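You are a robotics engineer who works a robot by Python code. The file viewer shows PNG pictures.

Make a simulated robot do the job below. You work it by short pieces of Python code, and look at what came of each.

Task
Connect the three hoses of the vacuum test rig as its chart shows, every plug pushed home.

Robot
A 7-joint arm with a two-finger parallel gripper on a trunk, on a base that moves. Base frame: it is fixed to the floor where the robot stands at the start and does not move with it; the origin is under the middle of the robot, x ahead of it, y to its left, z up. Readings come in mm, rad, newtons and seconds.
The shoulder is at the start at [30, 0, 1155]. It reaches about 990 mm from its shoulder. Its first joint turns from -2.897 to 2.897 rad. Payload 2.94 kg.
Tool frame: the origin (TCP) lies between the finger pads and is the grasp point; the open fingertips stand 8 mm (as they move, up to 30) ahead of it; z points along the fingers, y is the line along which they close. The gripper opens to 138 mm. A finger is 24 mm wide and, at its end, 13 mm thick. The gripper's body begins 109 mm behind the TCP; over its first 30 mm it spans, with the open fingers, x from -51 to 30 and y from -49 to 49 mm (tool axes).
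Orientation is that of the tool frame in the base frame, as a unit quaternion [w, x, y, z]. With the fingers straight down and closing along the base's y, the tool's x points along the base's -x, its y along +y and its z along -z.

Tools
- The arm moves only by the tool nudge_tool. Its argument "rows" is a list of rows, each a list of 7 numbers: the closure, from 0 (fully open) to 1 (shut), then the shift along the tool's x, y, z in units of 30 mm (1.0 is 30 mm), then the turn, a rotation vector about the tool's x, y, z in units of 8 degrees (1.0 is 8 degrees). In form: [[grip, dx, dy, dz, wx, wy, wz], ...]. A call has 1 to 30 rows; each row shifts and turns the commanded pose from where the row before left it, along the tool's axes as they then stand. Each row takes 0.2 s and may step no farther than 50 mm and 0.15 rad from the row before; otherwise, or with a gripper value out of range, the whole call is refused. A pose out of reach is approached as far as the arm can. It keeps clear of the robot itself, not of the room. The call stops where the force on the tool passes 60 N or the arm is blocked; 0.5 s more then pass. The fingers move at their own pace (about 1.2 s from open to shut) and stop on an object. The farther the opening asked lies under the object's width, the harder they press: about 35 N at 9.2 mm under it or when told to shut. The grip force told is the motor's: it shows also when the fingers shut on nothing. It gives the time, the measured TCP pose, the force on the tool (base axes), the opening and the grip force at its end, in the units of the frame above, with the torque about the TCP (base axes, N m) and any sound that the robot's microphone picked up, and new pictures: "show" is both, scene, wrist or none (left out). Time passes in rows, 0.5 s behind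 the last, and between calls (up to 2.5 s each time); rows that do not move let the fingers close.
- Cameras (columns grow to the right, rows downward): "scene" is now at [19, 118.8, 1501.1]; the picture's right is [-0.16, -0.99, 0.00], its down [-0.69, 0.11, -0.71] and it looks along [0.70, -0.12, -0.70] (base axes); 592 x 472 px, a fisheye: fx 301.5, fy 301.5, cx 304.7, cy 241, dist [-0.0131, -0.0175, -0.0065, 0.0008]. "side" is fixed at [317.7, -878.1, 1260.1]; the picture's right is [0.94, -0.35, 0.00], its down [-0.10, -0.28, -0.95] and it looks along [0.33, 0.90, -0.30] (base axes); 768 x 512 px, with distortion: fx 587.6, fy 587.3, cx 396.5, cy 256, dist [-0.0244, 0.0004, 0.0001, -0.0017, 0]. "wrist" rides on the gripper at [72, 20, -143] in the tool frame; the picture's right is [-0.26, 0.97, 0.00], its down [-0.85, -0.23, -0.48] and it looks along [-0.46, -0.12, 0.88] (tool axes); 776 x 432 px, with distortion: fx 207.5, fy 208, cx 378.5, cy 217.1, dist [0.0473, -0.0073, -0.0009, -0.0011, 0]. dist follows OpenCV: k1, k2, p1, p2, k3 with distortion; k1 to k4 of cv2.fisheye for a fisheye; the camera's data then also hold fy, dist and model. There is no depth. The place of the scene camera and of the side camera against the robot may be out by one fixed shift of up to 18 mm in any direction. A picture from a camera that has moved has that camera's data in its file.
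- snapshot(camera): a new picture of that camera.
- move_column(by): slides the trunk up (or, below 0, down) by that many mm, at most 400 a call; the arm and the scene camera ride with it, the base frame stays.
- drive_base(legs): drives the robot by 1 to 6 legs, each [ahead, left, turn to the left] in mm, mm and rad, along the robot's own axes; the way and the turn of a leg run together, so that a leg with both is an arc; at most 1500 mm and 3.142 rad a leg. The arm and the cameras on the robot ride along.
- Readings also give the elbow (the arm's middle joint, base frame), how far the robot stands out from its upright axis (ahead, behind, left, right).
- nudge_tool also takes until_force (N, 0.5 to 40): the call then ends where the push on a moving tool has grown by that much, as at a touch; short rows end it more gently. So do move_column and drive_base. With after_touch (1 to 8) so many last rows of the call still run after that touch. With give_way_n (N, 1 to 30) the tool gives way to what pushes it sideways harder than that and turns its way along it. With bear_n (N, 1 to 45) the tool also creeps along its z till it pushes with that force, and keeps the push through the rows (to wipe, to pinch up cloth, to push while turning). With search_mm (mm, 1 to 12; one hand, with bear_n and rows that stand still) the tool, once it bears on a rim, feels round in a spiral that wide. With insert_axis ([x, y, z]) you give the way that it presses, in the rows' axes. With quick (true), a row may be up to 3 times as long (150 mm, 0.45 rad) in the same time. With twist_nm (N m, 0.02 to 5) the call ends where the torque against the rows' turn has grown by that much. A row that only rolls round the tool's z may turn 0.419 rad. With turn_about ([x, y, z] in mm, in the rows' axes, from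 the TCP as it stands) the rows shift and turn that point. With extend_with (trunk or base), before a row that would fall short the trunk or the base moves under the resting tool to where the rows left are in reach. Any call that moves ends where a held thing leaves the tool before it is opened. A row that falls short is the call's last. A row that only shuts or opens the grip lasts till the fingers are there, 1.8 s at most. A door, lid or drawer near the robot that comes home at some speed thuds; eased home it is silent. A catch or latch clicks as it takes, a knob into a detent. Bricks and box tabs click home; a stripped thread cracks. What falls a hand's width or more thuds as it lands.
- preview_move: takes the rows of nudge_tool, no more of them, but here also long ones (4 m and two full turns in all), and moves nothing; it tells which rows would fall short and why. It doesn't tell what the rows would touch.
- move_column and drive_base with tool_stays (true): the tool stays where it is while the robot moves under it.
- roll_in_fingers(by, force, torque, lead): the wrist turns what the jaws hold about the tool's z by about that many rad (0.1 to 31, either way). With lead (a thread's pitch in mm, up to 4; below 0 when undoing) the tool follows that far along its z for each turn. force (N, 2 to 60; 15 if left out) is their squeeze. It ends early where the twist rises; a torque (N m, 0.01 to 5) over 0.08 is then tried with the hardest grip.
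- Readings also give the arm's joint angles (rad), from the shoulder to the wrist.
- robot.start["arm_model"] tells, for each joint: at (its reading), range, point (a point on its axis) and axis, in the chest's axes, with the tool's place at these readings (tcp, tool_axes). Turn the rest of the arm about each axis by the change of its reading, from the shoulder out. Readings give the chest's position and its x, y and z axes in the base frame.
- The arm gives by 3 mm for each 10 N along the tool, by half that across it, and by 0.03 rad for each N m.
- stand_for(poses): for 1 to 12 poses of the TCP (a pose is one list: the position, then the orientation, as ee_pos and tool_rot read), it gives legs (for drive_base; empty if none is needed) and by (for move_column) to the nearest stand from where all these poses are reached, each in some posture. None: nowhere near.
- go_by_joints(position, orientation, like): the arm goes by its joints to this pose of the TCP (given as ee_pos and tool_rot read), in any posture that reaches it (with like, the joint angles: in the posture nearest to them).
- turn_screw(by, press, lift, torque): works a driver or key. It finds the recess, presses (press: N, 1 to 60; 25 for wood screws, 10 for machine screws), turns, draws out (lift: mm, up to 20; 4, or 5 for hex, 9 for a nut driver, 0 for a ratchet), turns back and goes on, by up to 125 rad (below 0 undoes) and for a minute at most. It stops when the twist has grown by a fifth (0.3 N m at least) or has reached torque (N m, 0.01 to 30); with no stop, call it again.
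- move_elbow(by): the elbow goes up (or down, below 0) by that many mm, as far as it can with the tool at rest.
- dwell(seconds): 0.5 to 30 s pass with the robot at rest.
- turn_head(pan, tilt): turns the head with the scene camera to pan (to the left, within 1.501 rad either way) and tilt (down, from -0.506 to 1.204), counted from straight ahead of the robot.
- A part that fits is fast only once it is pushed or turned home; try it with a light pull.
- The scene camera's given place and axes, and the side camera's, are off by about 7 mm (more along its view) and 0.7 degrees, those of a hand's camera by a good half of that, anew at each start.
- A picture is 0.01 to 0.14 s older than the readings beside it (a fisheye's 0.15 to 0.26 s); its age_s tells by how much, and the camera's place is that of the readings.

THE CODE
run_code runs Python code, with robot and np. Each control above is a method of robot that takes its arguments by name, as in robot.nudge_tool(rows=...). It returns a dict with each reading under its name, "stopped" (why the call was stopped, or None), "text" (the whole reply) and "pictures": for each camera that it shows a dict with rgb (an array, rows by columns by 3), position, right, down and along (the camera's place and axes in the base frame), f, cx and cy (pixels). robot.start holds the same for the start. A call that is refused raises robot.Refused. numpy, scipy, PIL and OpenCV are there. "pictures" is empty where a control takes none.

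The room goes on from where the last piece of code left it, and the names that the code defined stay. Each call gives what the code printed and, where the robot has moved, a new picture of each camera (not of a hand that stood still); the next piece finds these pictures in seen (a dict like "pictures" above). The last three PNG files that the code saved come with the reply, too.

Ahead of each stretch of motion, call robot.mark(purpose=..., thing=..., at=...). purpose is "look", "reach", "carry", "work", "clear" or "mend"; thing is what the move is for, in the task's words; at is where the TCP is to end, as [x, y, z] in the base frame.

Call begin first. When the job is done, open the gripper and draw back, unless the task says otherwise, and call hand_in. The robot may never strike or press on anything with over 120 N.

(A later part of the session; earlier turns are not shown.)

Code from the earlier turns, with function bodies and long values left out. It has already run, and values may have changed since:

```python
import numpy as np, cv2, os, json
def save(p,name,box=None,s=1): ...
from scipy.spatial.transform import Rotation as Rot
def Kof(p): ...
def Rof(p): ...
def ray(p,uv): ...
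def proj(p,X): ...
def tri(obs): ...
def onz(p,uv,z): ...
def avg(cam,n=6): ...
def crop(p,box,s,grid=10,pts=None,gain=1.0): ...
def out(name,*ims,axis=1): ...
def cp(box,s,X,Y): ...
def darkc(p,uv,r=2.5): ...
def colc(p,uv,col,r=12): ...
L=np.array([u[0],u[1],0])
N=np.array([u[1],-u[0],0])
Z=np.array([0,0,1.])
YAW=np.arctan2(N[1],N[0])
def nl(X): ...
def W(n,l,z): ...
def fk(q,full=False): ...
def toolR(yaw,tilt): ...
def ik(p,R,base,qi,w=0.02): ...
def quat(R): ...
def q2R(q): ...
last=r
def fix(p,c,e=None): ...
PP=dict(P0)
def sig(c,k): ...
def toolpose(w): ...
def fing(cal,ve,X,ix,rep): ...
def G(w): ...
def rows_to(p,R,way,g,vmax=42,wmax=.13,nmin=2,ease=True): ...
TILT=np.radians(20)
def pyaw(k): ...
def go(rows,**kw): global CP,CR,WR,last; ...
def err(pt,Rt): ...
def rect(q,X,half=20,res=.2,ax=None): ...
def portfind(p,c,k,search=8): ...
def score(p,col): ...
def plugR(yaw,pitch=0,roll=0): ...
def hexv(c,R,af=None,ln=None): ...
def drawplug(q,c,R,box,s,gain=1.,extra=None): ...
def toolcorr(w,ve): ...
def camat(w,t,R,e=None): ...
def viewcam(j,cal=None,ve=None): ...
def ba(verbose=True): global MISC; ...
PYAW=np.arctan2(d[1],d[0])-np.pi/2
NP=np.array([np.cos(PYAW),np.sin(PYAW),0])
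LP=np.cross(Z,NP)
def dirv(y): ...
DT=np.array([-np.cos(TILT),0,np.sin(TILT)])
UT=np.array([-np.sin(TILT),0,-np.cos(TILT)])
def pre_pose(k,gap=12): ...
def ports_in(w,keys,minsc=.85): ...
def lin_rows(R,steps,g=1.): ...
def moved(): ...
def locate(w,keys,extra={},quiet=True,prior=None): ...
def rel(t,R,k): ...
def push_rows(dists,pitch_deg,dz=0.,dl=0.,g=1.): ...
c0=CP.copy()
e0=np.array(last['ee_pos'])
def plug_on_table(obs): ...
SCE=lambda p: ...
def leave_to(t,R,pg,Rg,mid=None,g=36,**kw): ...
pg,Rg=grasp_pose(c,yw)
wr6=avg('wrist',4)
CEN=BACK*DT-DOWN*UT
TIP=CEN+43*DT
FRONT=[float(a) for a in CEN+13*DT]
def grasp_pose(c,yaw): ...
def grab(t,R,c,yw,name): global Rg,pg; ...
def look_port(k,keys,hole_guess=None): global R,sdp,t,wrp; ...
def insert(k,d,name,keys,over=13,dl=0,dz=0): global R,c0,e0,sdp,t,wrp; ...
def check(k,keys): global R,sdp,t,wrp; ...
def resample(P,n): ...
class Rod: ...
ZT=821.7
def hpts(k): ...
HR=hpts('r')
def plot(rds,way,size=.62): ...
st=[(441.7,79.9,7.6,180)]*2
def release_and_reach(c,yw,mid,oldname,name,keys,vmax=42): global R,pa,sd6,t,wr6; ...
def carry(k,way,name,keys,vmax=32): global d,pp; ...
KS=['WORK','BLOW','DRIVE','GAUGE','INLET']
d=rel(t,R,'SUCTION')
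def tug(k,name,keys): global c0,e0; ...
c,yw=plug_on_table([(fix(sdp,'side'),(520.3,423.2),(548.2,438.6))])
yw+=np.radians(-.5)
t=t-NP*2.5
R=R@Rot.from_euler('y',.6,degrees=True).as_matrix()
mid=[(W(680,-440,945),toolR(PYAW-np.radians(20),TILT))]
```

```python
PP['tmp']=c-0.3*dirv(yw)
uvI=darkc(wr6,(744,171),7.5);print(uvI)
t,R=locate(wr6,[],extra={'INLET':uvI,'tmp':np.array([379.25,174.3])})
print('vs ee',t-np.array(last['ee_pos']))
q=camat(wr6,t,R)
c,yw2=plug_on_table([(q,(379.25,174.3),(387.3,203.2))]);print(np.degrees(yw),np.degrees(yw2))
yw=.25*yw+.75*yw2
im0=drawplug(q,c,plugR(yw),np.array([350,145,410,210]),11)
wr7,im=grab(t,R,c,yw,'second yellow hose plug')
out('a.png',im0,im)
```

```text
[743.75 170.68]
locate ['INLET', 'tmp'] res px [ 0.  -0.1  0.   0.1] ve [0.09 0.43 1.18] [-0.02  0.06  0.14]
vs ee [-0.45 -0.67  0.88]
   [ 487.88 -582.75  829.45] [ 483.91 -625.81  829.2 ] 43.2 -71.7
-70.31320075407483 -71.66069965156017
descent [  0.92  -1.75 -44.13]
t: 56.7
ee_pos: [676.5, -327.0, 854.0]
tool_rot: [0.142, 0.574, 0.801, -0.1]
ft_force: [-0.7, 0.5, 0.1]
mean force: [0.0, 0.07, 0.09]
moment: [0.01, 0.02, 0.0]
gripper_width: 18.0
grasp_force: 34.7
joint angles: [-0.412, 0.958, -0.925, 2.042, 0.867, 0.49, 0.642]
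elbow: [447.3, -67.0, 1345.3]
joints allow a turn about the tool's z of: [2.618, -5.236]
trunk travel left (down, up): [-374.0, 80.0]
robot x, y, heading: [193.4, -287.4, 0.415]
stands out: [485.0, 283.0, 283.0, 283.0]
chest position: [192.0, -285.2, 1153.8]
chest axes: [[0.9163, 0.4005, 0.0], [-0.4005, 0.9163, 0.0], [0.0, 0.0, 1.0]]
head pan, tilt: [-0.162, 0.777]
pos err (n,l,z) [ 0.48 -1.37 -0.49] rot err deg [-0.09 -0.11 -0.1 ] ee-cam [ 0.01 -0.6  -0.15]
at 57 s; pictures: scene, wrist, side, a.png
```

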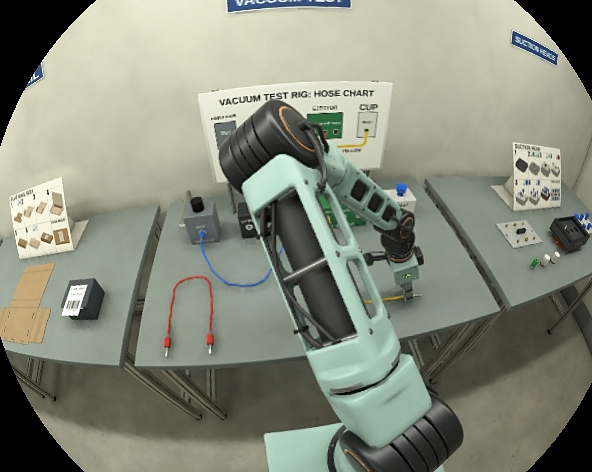

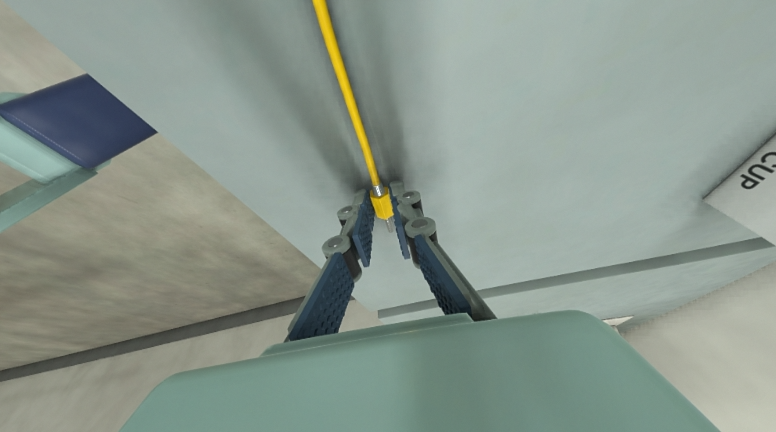

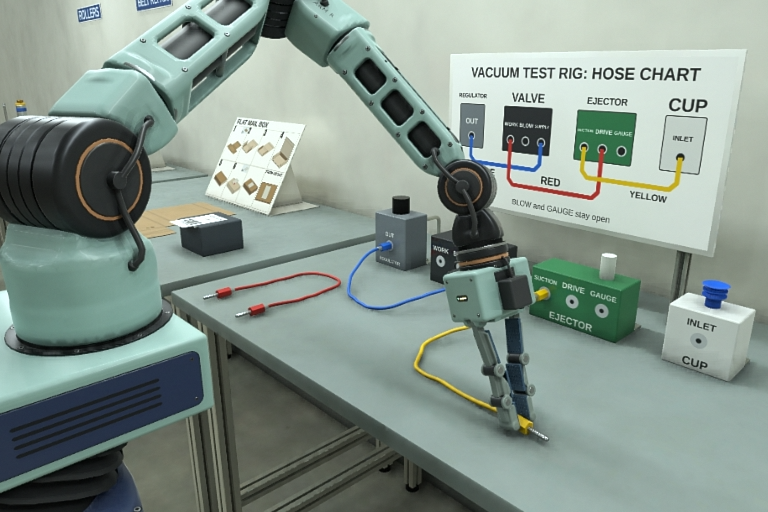

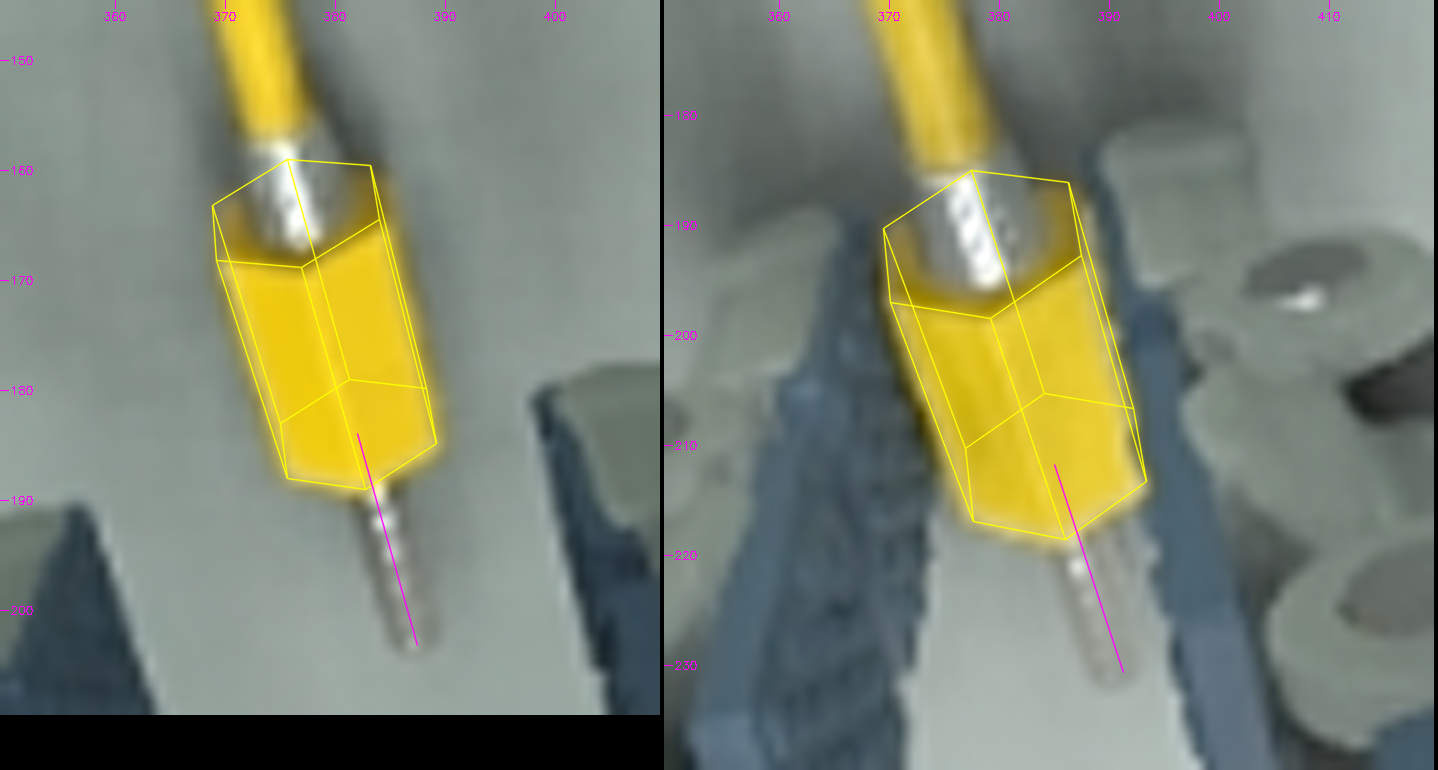

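```python
sd7=avg('side',3);u,v=proj(fix(sd7,'side'),c).round().astype(int)
out('b.png',drawplug(fix(sd7,'side'),c,plugR(yw),np.array([u-35,v-30,u+40,v+25]),10))
KI=['WORK','BLOW','DRIVE','GAUGE']
carry('INLET',[(pg+Z*27+N*10-L*5,toolR(yw+np.radians(5),TILT)),(W(590,-640,900),toolR(PYAW-np.radians(50),TILT)),(W(690,-672,898),toolR(PYAW-np.radians(11),TILT))],'yellow hose plug to cup INLET',KI,vmax=36)
```

```text
16 every row is in reach
t: 60.4
ee_pos: [941.6, -327.0, 894.5]
tool_rot: [0.175, -0.194, 0.965, 0.034]
ft_force: [-0.6, -0.8, 0.2]
moment: [0.0, -0.05, -0.02]
gripper_width: 18.0
grasp_force: 34.6
joint angles: [0.431, 1.044, -0.234, 1.112, 0.559, 0.749, -0.871]
elbow: [548.4, -285.2, 1306.1]
joints allow a turn about the tool's z of: [4.014, -2.793]
trunk travel left (down, up): [-374.0, 80.0]
robot x, y, heading: [193.3, -287.4, 0.415]
stands out: [691.0, 283.0, 283.0, 389.0]
chest position: [191.9, -285.2, 1154.0]
chest axes: [[0.9163, 0.4005, 0.0], [-0.4005, 0.9163, 0.0], [-0.0001, 0.0, 1.0]]
head pan, tilt: [-0.162, 0.777]
pos err (n,l,z) [ 0.2  -1.54  0.59] rot err deg [ 0.37 -0.71  0.19] ee-cam [0.59 0.21 0.2 ]
locate ['DRIVE', 'GAUGE'] res px [ 0.  -0.  -0.1  0. ] ve [-1.34  0.2  -0.32] [0.   0.   0.02]
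hole [396.24 235.79] pred [394.74 236.42]
locate ['INLET', 'DRIVE', 'GAUGE'] res px [-0.1  0.1 -0.1 -0.   0.3 -0.1] ve [-2.16 -1.7   1.02] [-0.06 -0.02  0.02]
tip depth,l,z [-14.19  -2.81   2.31] axis yaw,pitch(up) [-0.31  0.71]
at 61 s; pictures: scene, wrist, side, b.png, a.png
```

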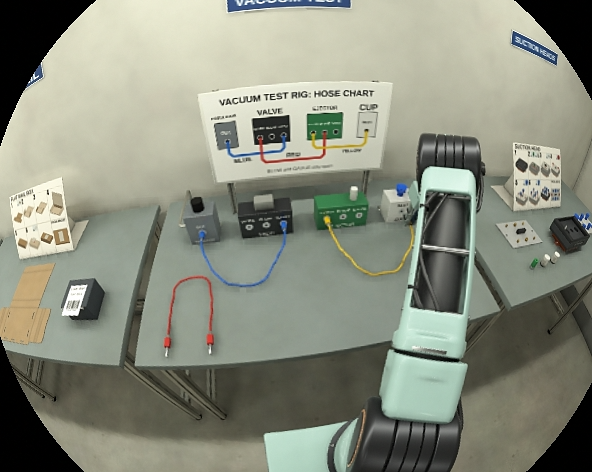

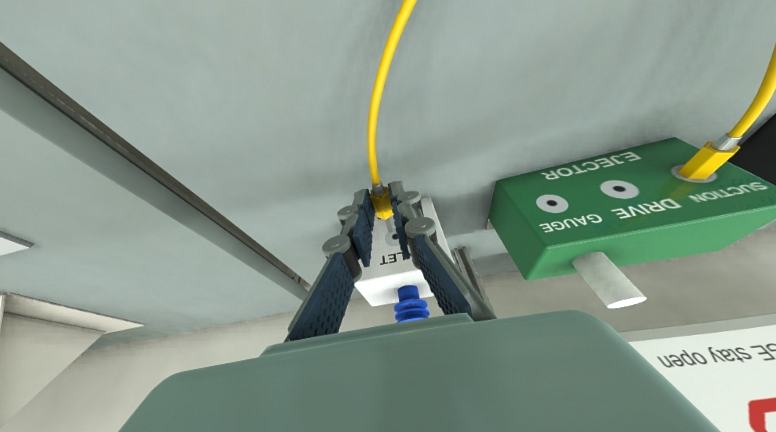

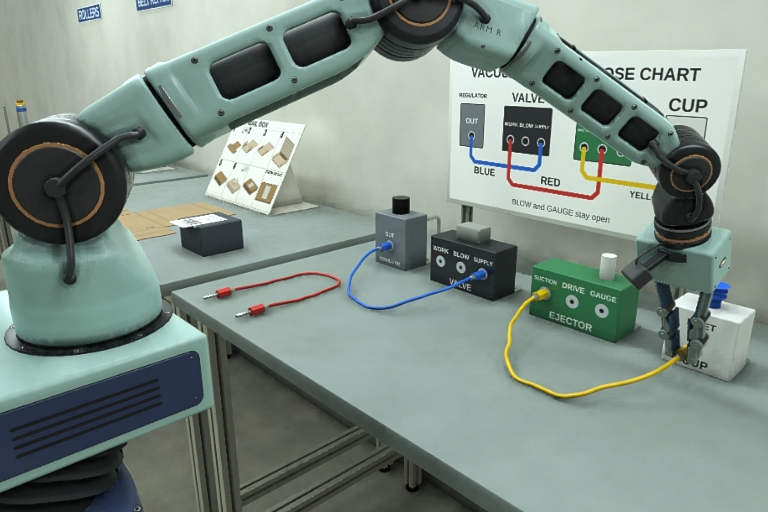

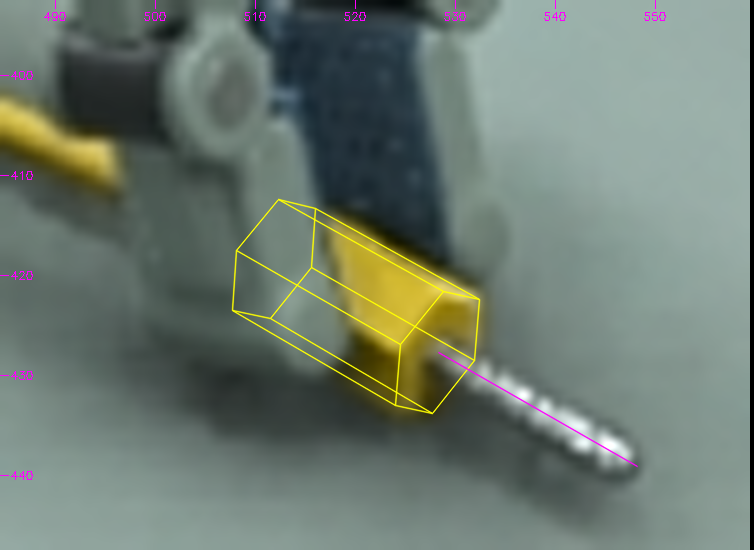

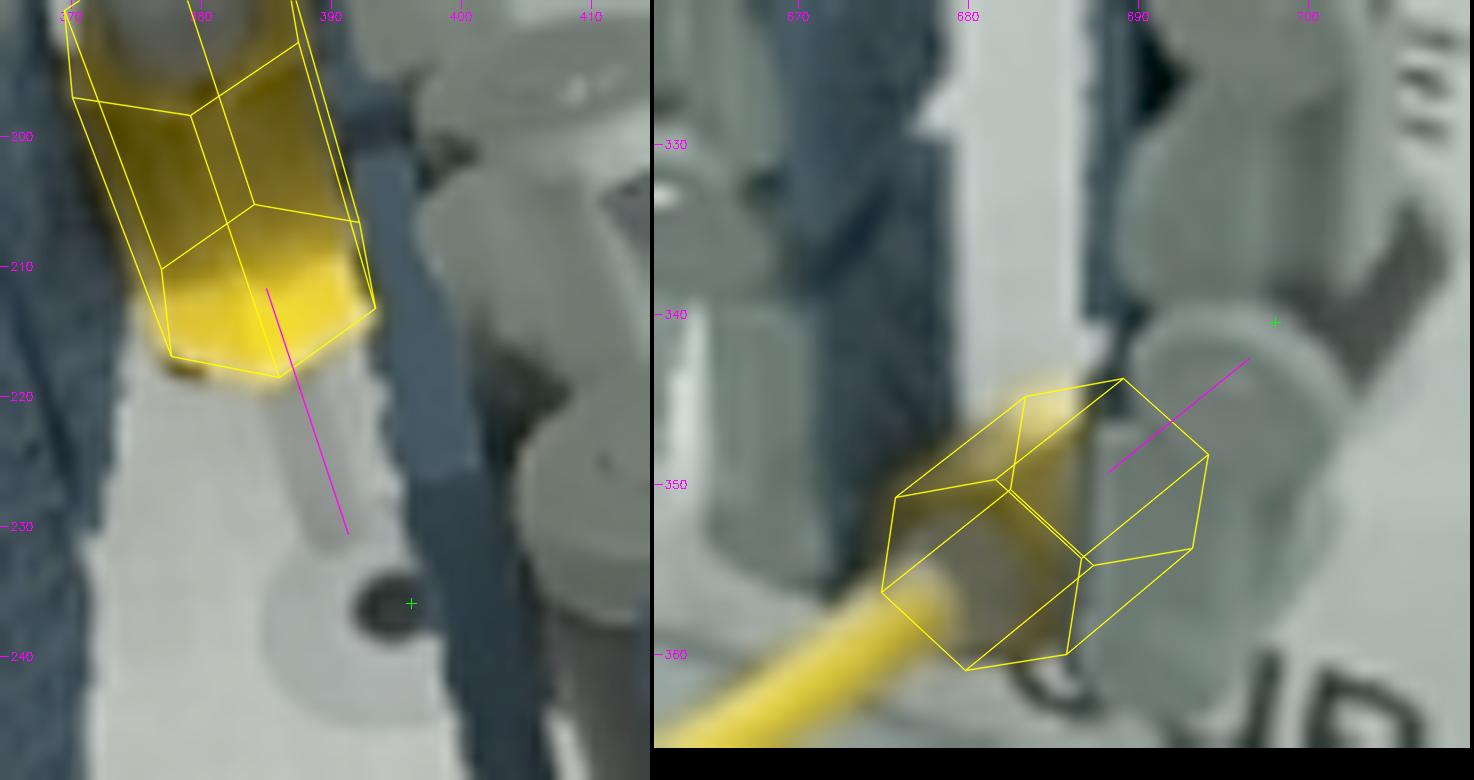

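```python
def relook(k,keys,uv):
    global t,R,d
    t,R=locate(wrp,keys,extra={k:np.array(uv)} if uv is not None else {});d=rel(t,R,k)
    Rp=R@np.array([DT,[0,1,0],UT]).T;u,v=proj(fix(sdp,'side'),PP[k]).round().astype(int)
    ring=[PP[k]+3.75*(np.cos(a)*LP+np.sin(a)*Z) for a in np.arange(8)*np.pi/4]
    out('a.png',drawplug(camat(wrp,t,R),t+R@CEN,Rp,np.array([372,205,408,250]),18,gain=1.,extra=ring+[t+R@TIP]),drawplug(fix(sdp,'side'),t+R@CEN,Rp,np.array([u-36,v-18,u+12,v+26]),17,gain=1.5,extra=[t+R@(CEN-23*DT)]))
relook('INLET',KI,(395.0,236.4))
print(t-np.array(last['ee_pos']))
```

```text
locate ['INLET', 'DRIVE', 'GAUGE'] res px [-0. -0.  0. -0. -0.  0.] ve [-1.51 -0.11 -0.16] [0.   0.   0.01]
tip depth,l,z [-12.96  -1.59   1.13] axis yaw,pitch(up) [-0.32  0.71]
[-0.98 -0.23  0.23]
at 61 s; pictures: a.png
```

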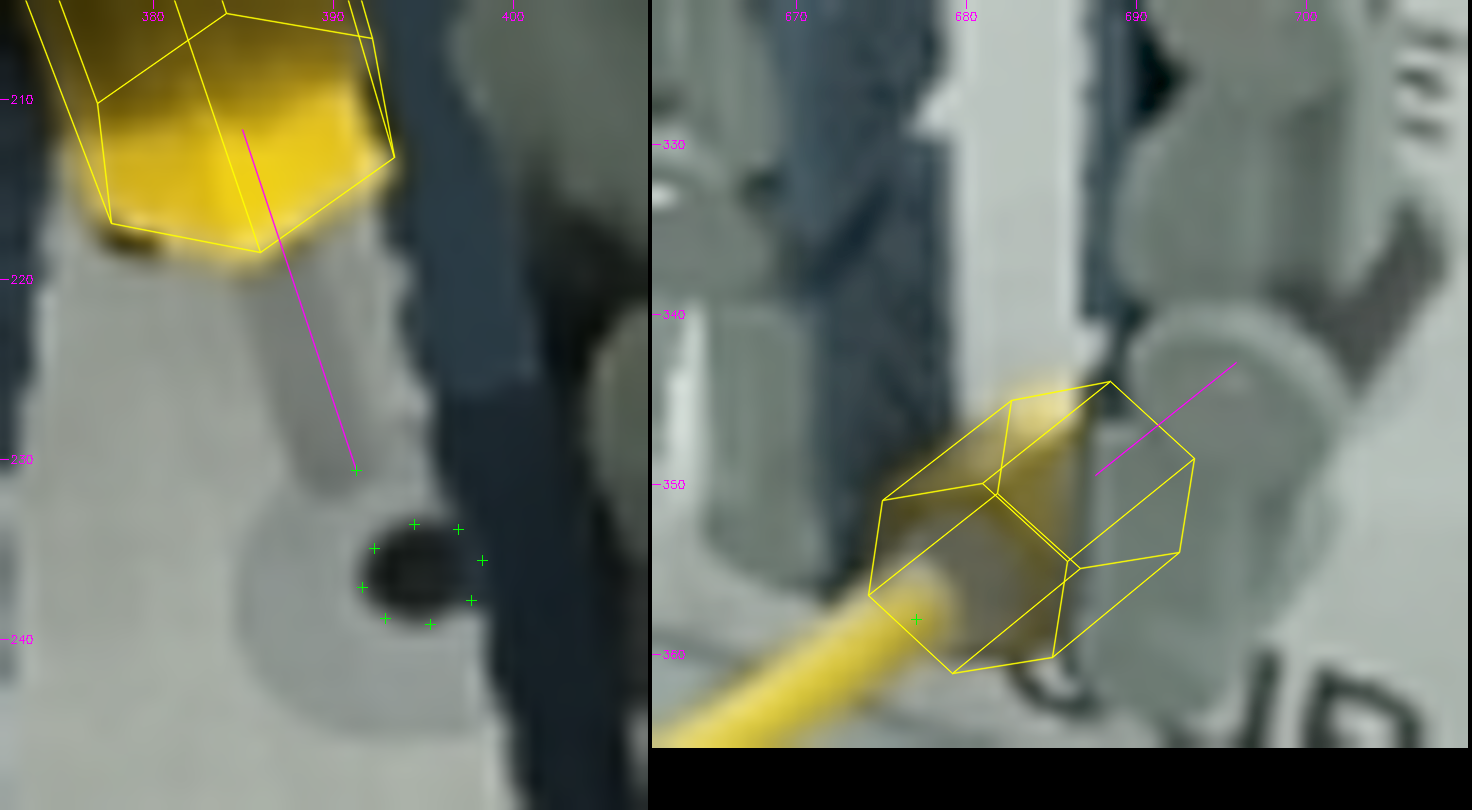

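```python
def insert(k,d,name,keys,over=12,dl=0,dz=0,pitch=1.6):
    global c0,e0
    gap=-d[0];corr=-LP*(d[1]-dl)-Z*(d[2]-dz);n=6;free=gap+21-8
    steps=[NP*3+corr,NP*5]+[NP*free/n]*n
    rest=9+over
    rows=lin_rows(R,steps)+push_rows([3,3,2.5,2.5,2.5]+[(rest-13.5)/5]*5,pitch,dz=1.8)
    robot.mark(purpose='work',thing=name,at=[float(v) for v in t+NP*(gap+30)+corr])
    c0=CP.copy();e0=np.array(last['ee_pos'])
    go(rows,until_force=25,turn_about=FRONT);moved();check(k,keys)
d[0]+=.7
insert('INLET',d,'yellow hose plug pushed home in cup INLET',KI,dl=1.1,dz=-.3,pitch=1.2)
```

```text
t: 64.5
ee_pos: [980.4, -308.0, 893.0]
tool_rot: [0.17, -0.195, 0.965, 0.035]
ft_force: [-18.2, -6.9, 2.0]
moment: [-0.17, 0.41, 0.06]
gripper_width: 18.0
grasp_force: 35.3
joint angles: [0.414, 1.196, -0.265, 0.806, 0.522, 0.894, -0.742]
elbow: [570.0, -283.0, 1253.3]
joints allow a turn about the tool's z of: [3.84, -2.443]
trunk travel left (down, up): [-374.0, 80.0]
robot x, y, heading: [193.3, -287.4, 0.415]
stands out: [734.0, 283.0, 283.0, 388.0]
chest position: [191.1, -285.7, 1154.0]
chest axes: [[0.9164, 0.4003, 0.0021], [-0.4003, 0.9164, -0.0003], [-0.002, -0.0006, 1.0]]
head pan, tilt: [-0.162, 0.777]
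heard: snap
moved [42.59 -0.26 -1.69]
moved [43.15  2.2  -1.5 ]
force n,l,z [-19.45   0.82   2.  ]
locate ['DRIVE', 'GAUGE'] res px [ 0.1  0.  -0.1 -0. ] ve [-1.86  0.88  1.68] [0.04 0.01 0.02]
tip depth,l,z [29.49 -0.44  0.69] axis yaw,pitch(up) [-0.16  0.11]
at 65 s; pictures: scene, wrist, side, b.png
```

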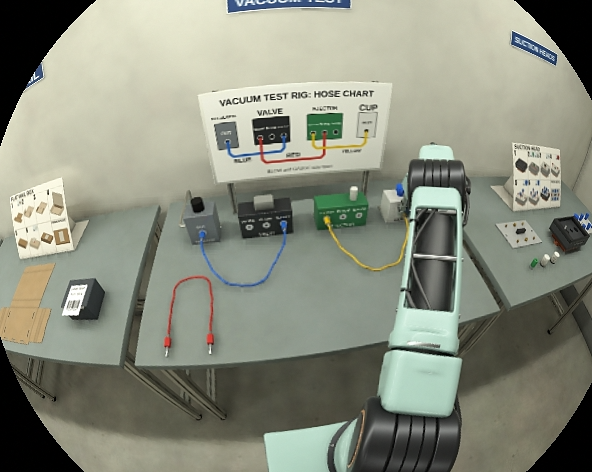

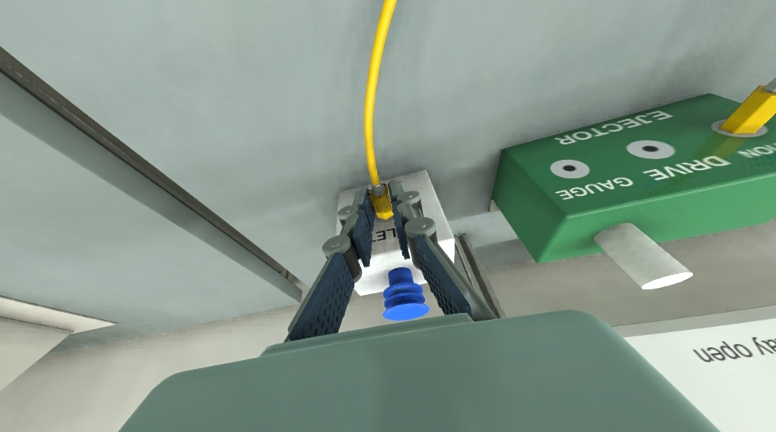

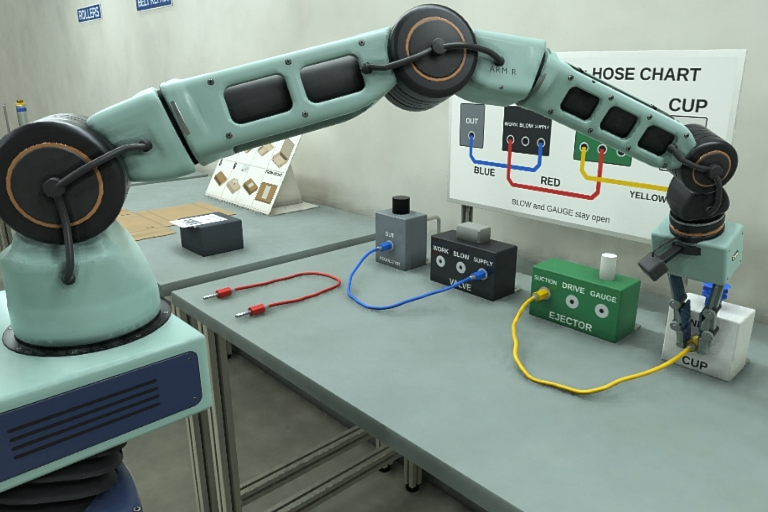

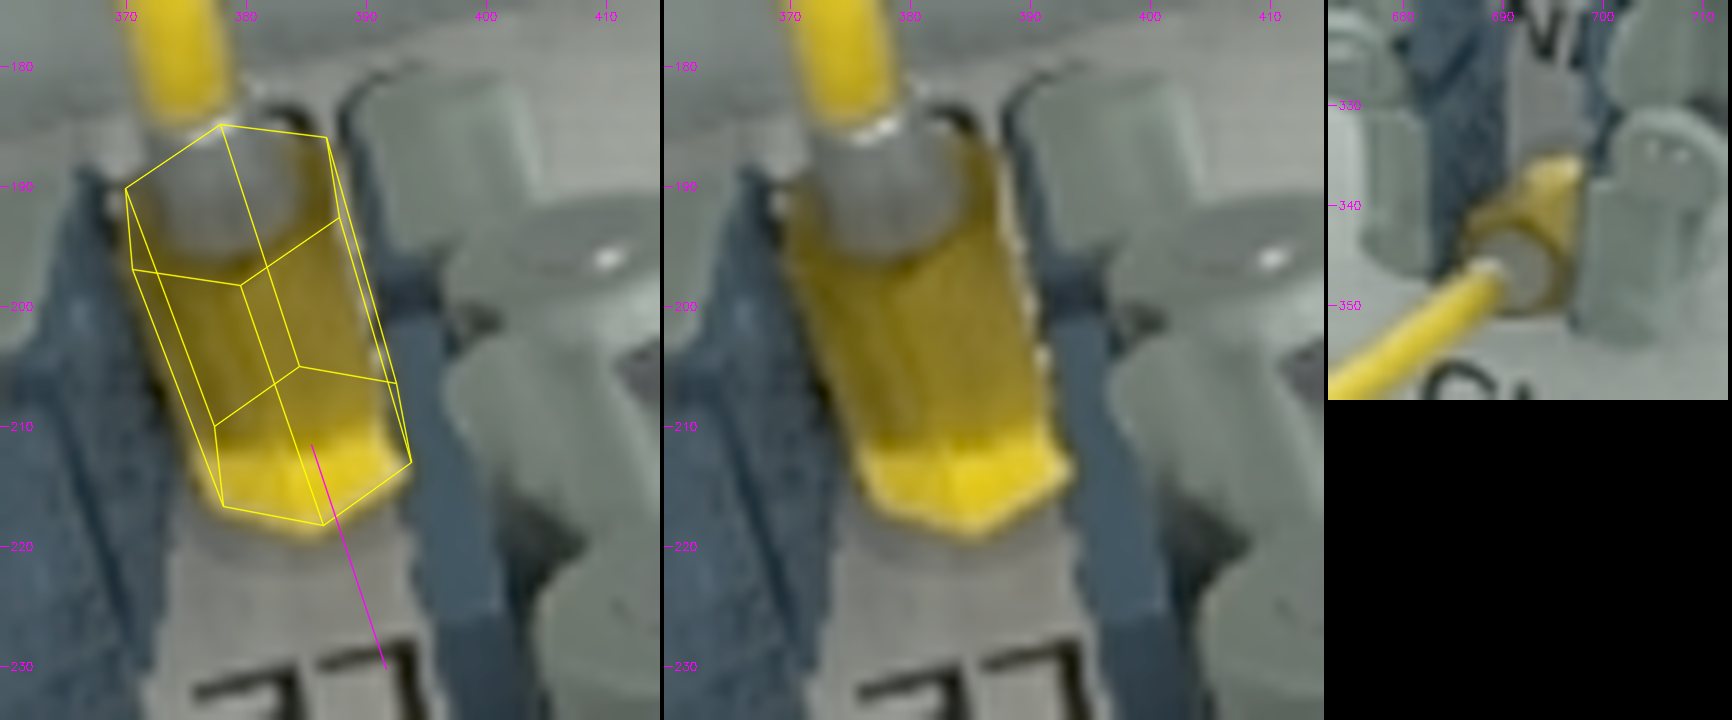

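```python
tug('INLET','the yellow hose plug in INLET',KI)
sc=avg('scene',4)
yel_now=nl(np.array([onz(fix(sdp,'side'),q,ZT+z) for q,z in [((533,297),47),((515,322),28),((515,355),8),((535,382),3),((580,392),3),((620,380),12),((660,368),32),((688,348),47)]]))[:,:2]
print(yel_now.round().tolist())
en=[(700,-458,80,0),(748,-466,47.6,0),(790,-466,47.6,0)]
paths={'E':st+[(465,80,60,178),(550,55,180,140),(595,-90,220,80),(640,-330,160,20)]+en,
 'F':st+[(465,80,60,178),(540,50,170,135),(575,-100,190,70),(620,-330,140,15)]+en}
ims=[]
for k,w in paths.items():
    rds=[Rod(HR,np.pi,np.pi,EI,mp,.5).run(w,ds=5) for EI,mp in [(3e6,150),(4e6,250),(8e6,500)]]
    for rd in rds: print(k,rd.pc,round(rd.py),round(rd.roll),'min n',min(h[1][0] for h in rd.hist).round(),'max h',max(h[1][2] for h in rd.hist).round())
    ims.append(plot(rds,w))
out('a.png',*ims)
```

```text
t: 65.6
ee_pos: [980.1, -307.8, 893.0]
tool_rot: [0.174, -0.195, 0.965, 0.033]
ft_force: [2.2, -0.8, 1.5]
mean force: [2.16, -1.22, 1.02]
moment: [-0.08, -0.05, -0.07]
gripper_width: 18.0
grasp_force: 34.8
joint angles: [0.41, 1.175, -0.262, 0.845, 0.524, 0.867, -0.75]
elbow: [563.4, -281.7, 1264.1]
joints allow a turn about the tool's z of: [3.84, -2.618]
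trunk travel left (down, up): [-374.0, 80.0]
robot x, y, heading: [193.5, -287.4, 0.415]
stands out: [734.0, 283.0, 283.0, 386.0]
chest position: [193.8, -284.4, 1155.3]
chest axes: [[0.9163, 0.4006, 0.0], [-0.4006, 0.9163, 0.0001], [0.0001, -0.0001, 1.0]]
head pan, tilt: [-0.162, 0.777]
moved [-0.31  1.45  1.05]
moved [-0.2  0.3  0. ]
force n,l,z [ 1.71 -1.6   1.5 ]
locate ['DRIVE', 'GAUGE'] res px [ 0.  0. -0. -0.] ve [-0.69  0.56 -0.16] [ 0.01  0.01 -0.  ]
tip depth,l,z [30.24 -0.    0.15] axis yaw,pitch(up) [-0.23  0.36]
[[773.0, -408.0], [698.0, -424.0], [634.0, -472.0], [594.0, -534.0], [616.0, -593.0], [671.0, -623.0], [707.0, -661.0], [766.0, -675.0]]
E [ 552.43 -193.57    6.2 ] 86 -2 min n 443.0 max h 9.0
E [ 535.54 -199.62    5.62] 90 -3 min n 443.0 max h 8.0
E [ 528.08 -217.06    4.2 ] 92 -7 min n 442.0 max h 7.0
F [ 675.57 -203.73    6.19] 51 -2 min n 443.0 max h 9.0
F [ 533.82 -200.41    5.62] 91 -3 min n 443.0 max h 8.0
F [ 525.74 -218.26    4.2 ] 92 -7 min n 436.0 max h 6.0
at 66 s; pictures: scene, wrist, side, b.png, a.png
```

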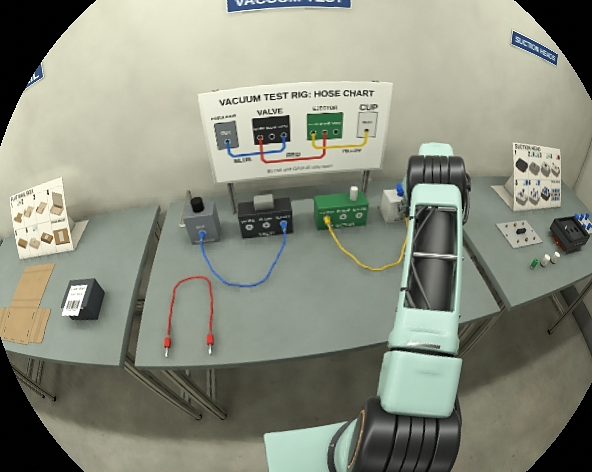

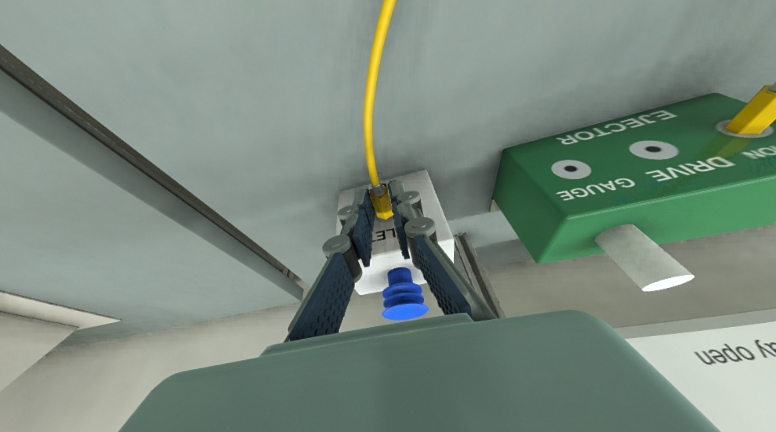

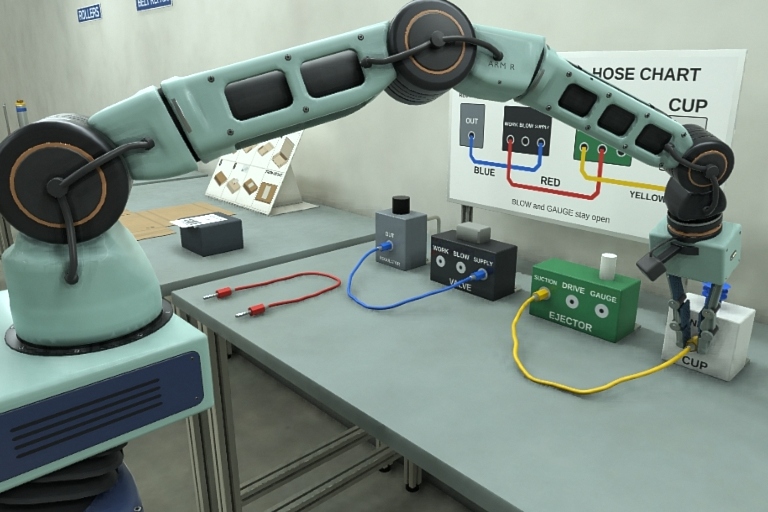

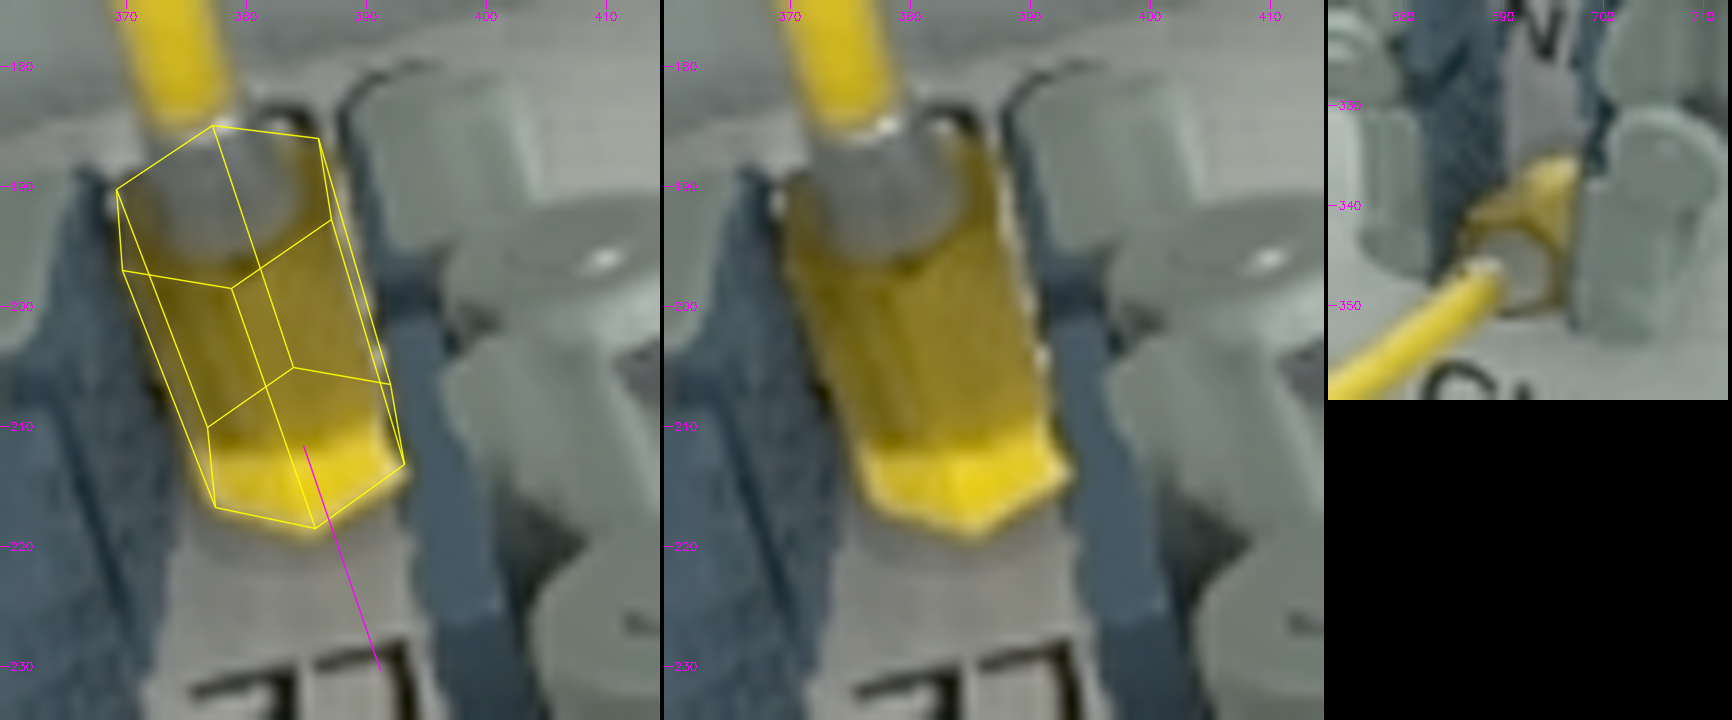

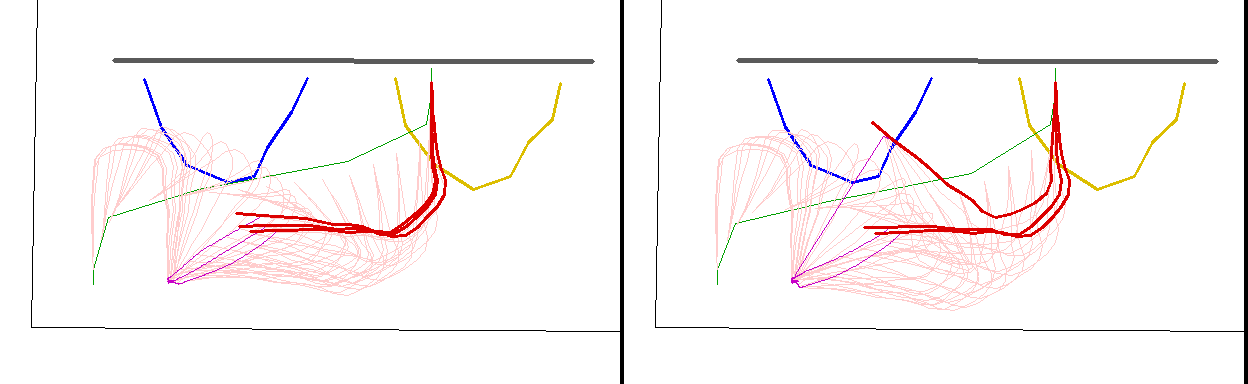

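```python
c0=CP.copy();e0=np.array(last['ee_pos'])
go(push_rows([-3.5],-.35,dz=-.3)+[[1,0,0,0,0,0,0]]*2,turn_about=FRONT);moved()
fn=np.array(last['ft_force'])@NP;mv=(np.array(last['ee_pos'])-e0)@NP
if fn>4 and mv>-1.5:
    t=t-NP*4;R=R@Rot.from_euler('y',.7,degrees=True).as_matrix()
    c=PP['r1'].copy();yw=pyaw('r1')%(2*np.pi);print(np.degrees(yw-YAW))
    mid=[(W(700,-630,950),toolR(PYAW+np.radians(8),TILT)),(W(570,-300,970),toolR(YAW+np.radians(85),TILT)),(W(470,10,935),toolR(YAW+np.radians(165),TILT))]
    release_and_reach(c,yw,mid,'yellow hose plug in cup INLET','red hose plug',['WORK','BLOW'],vmax=44)
```

```text
t: 66.3
ee_pos: [979.9, -307.9, 892.8]
tool_rot: [0.176, -0.196, 0.964, 0.032]
ft_force: [9.1, 0.8, 1.2]
mean force: [9.72, 0.4, 0.14]
moment: [0.01, -0.24, -0.17]
gripper_width: 18.0
grasp_force: 34.6
joint angles: [0.41, 1.166, -0.258, 0.862, 0.525, 0.853, -0.761]
elbow: [566.7, -280.3, 1268.1]
joints allow a turn about the tool's z of: [3.84, -2.618]
trunk travel left (down, up): [-374.0, 80.0]
robot x, y, heading: [193.5, -287.4, 0.415]
stands out: [734.0, 283.0, 283.0, 386.0]
chest position: [194.2, -285.0, 1153.7]
chest axes: [[0.9163, 0.4006, -0.0009], [-0.4006, 0.9163, 0.0003], [0.0009, 0.0001, 1.0]]
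head pan, tilt: [-0.162, 0.777]
moved [-0.07  0.3  -0.64]
moved [-0.22 -0.01 -0.2 ]
force n,l,z [ 8.68 -2.84  1.2 ]
178.70417079953722
28 every row is in reach
t: 73.8
ee_pos: [383.8, 255.5, 901.3]
tool_rot: [0.032, 0.966, 0.191, -0.169]
ft_force: [0.1, 0.0, 0.1]
moment: [-0.01, -0.02, -0.02]
gripper_width: 35.5
grasp_force: 0.0
joint angles: [-0.456, 1.016, 0.513, 1.248, -0.192, 1.197, -2.229]
elbow: [417.0, -16.7, 1316.9]
joints allow a turn about the tool's z of: [5.934, -1.222]
trunk travel left (down, up): [-374.0, 79.0]
robot x, y, heading: [193.4, -287.4, 0.415]
stands out: [542.0, 283.0, 467.0, 283.0]
chest position: [193.3, -285.2, 1154.3]
chest axes: [[0.9163, 0.4005, 0.0], [-0.4005, 0.9163, 0.0], [0.0, 0.0, 1.0]]
head pan, tilt: [-0.162, 0.777]
pos err (n,l,z) [-0.88 -0.13  1.55] rot err deg [ 0.14  0.05 -0.08] ee-cam [-0.42 -0.98 -0.27]
locate [] res px [] ve [-0.8  1.3 -0.3] [0. 0. 0.]
at 74 s; pictures: scene, wrist, side, a.png
```

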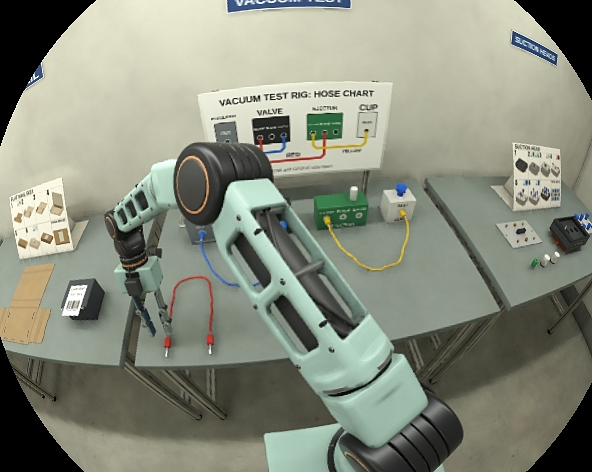

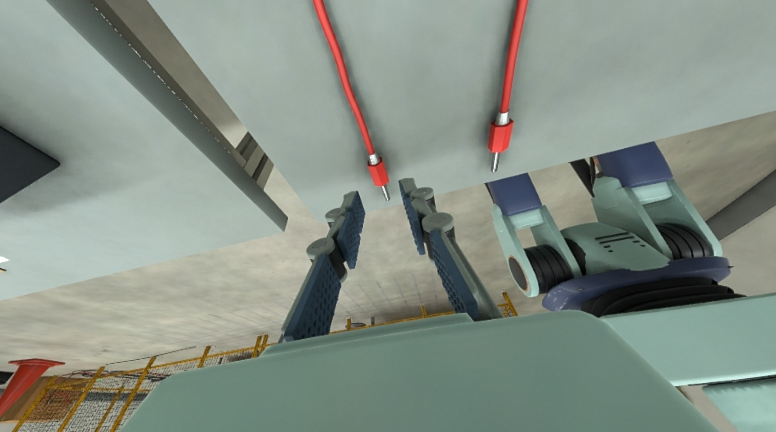

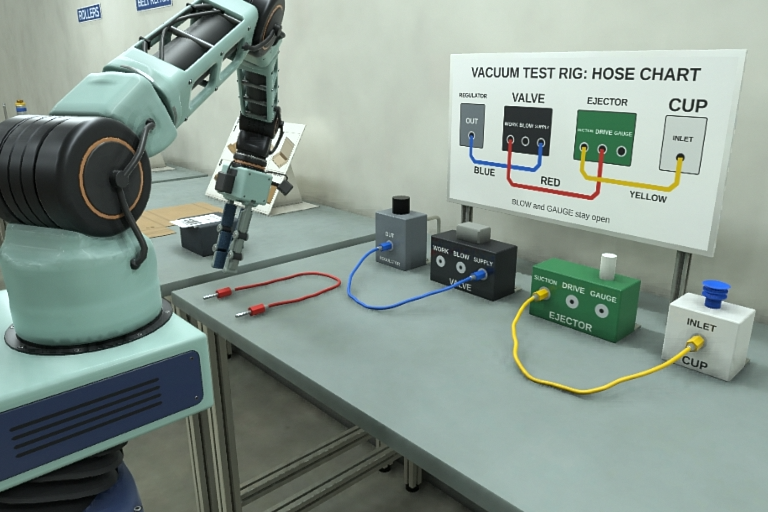

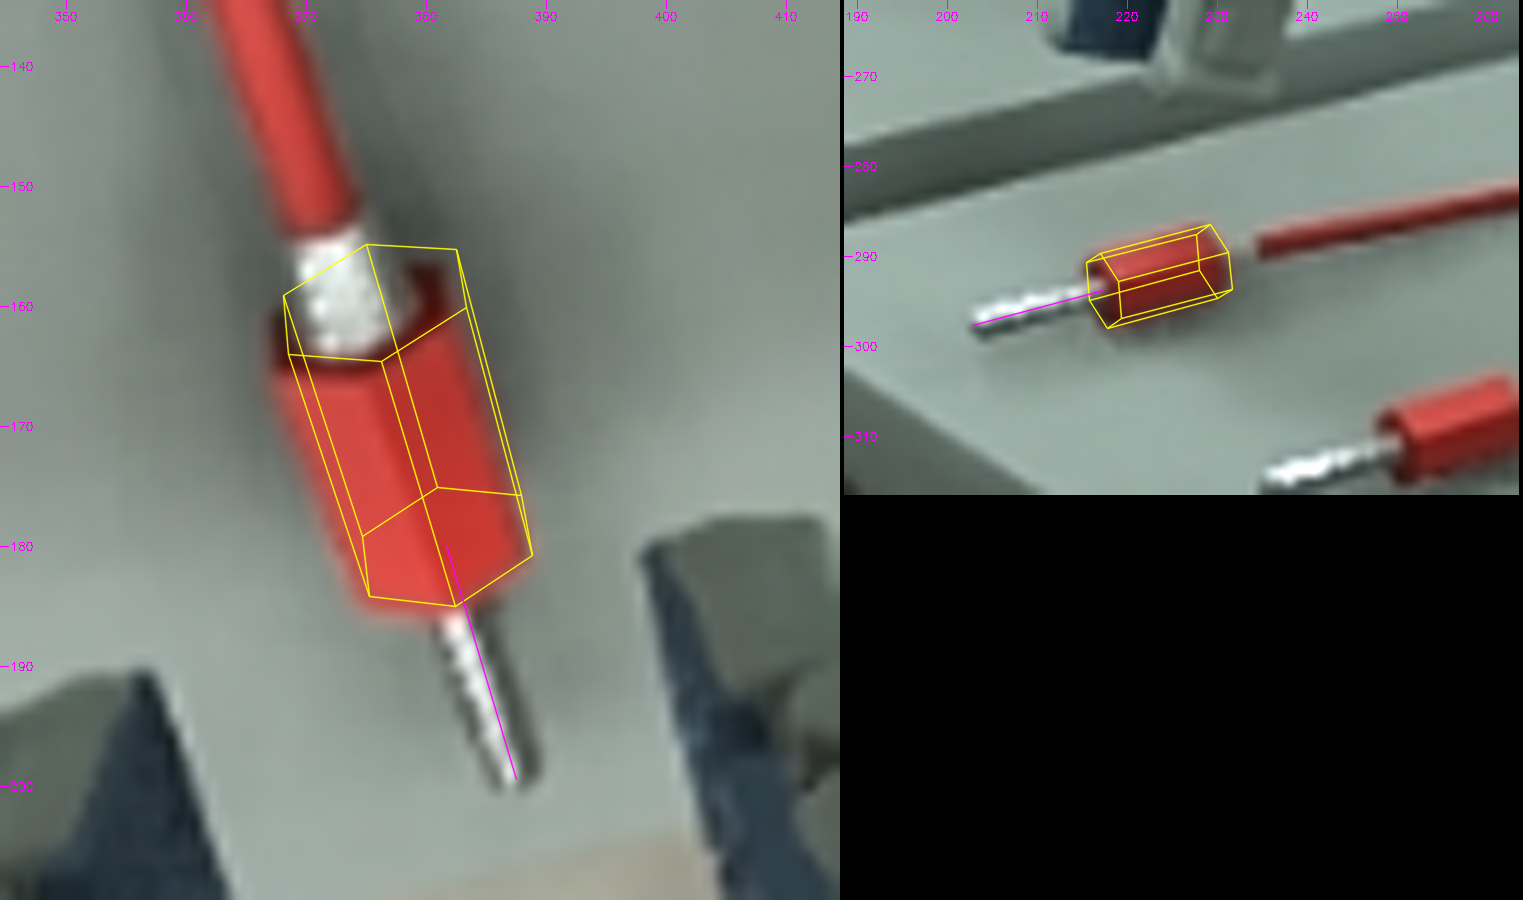

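```python
print('model centre px',proj(camat(wr6,t,R),c))
uv=proj(camat(wr6,t,R),c)+[-.8,1.15]
t,R=locate(wr6,[],extra={'r1':uv});print('vs ee',t-np.array(last['ee_pos']))
q=camat(wr6,t,R)
c,yw2=plug_on_table([(q,uv,(387.3,200.2))]);yw2%=2*np.pi;print(np.degrees(yw),np.degrees(yw2))
yw=.25*yw+.75*yw2
im0=drawplug(q,c,plugR(yw),np.array([350,145,410,210]),11)
wr7,im=grab(t,R,c,yw,'red hose plug')
sd7=avg('side',3);u,v=proj(fix(sd7,'side'),c).round().astype(int)
out('a.png',im0,im)
out('b.png',drawplug(fix(sd7,'side'),c,plugR(yw),np.array([u-35,v-30,u+30,v+20]),12))
```

```text
model centre px [378.79 170.26]
locate ['r1'] res px [ 0. -0.] ve [ 0.26  0.58 -0.86] [-0. -0.  0.]
vs ee [ 0.91 -0.21 -1.26]
   [441.74  79.87 829.45] [398.7   80.22 829.2 ] 43.0 -156.9
202.31190474739964 203.13422709385435
descent [  0.48  -0.16 -45.69]
t: 75.8
ee_pos: [383.9, 257.1, 855.5]
tool_rot: [0.033, 0.965, 0.195, -0.17]
ft_force: [-0.5, 0.2, 0.0]
mean force: [-0.03, -0.21, -0.01]
moment: [-0.02, 0.0, 0.03]
gripper_width: 18.2
grasp_force: 34.9
joint angles: [-0.466, 1.096, 0.497, 1.234, -0.215, 1.134, -2.244]
elbow: [420.2, -5.8, 1291.0]
joints allow a turn about the tool's z of: [5.934, -1.047]
trunk travel left (down, up): [-374.0, 79.0]
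robot x, y, heading: [193.4, -287.4, 0.415]
stands out: [543.0, 283.0, 467.0, 283.0]
chest position: [193.3, -285.2, 1154.3]
chest axes: [[0.9163, 0.4005, 0.0], [-0.4005, 0.9163, 0.0], [0.0, 0.0, 1.0]]
head pan, tilt: [-0.162, 0.777]
pos err (n,l,z) [ 0.79  1.76 -0.03] rot err deg [0.42 0.08 0.02] ee-cam [-1.62 -0.36 -0.66]
at 76 s; pictures: scene, wrist, side, a.png, b.png
```

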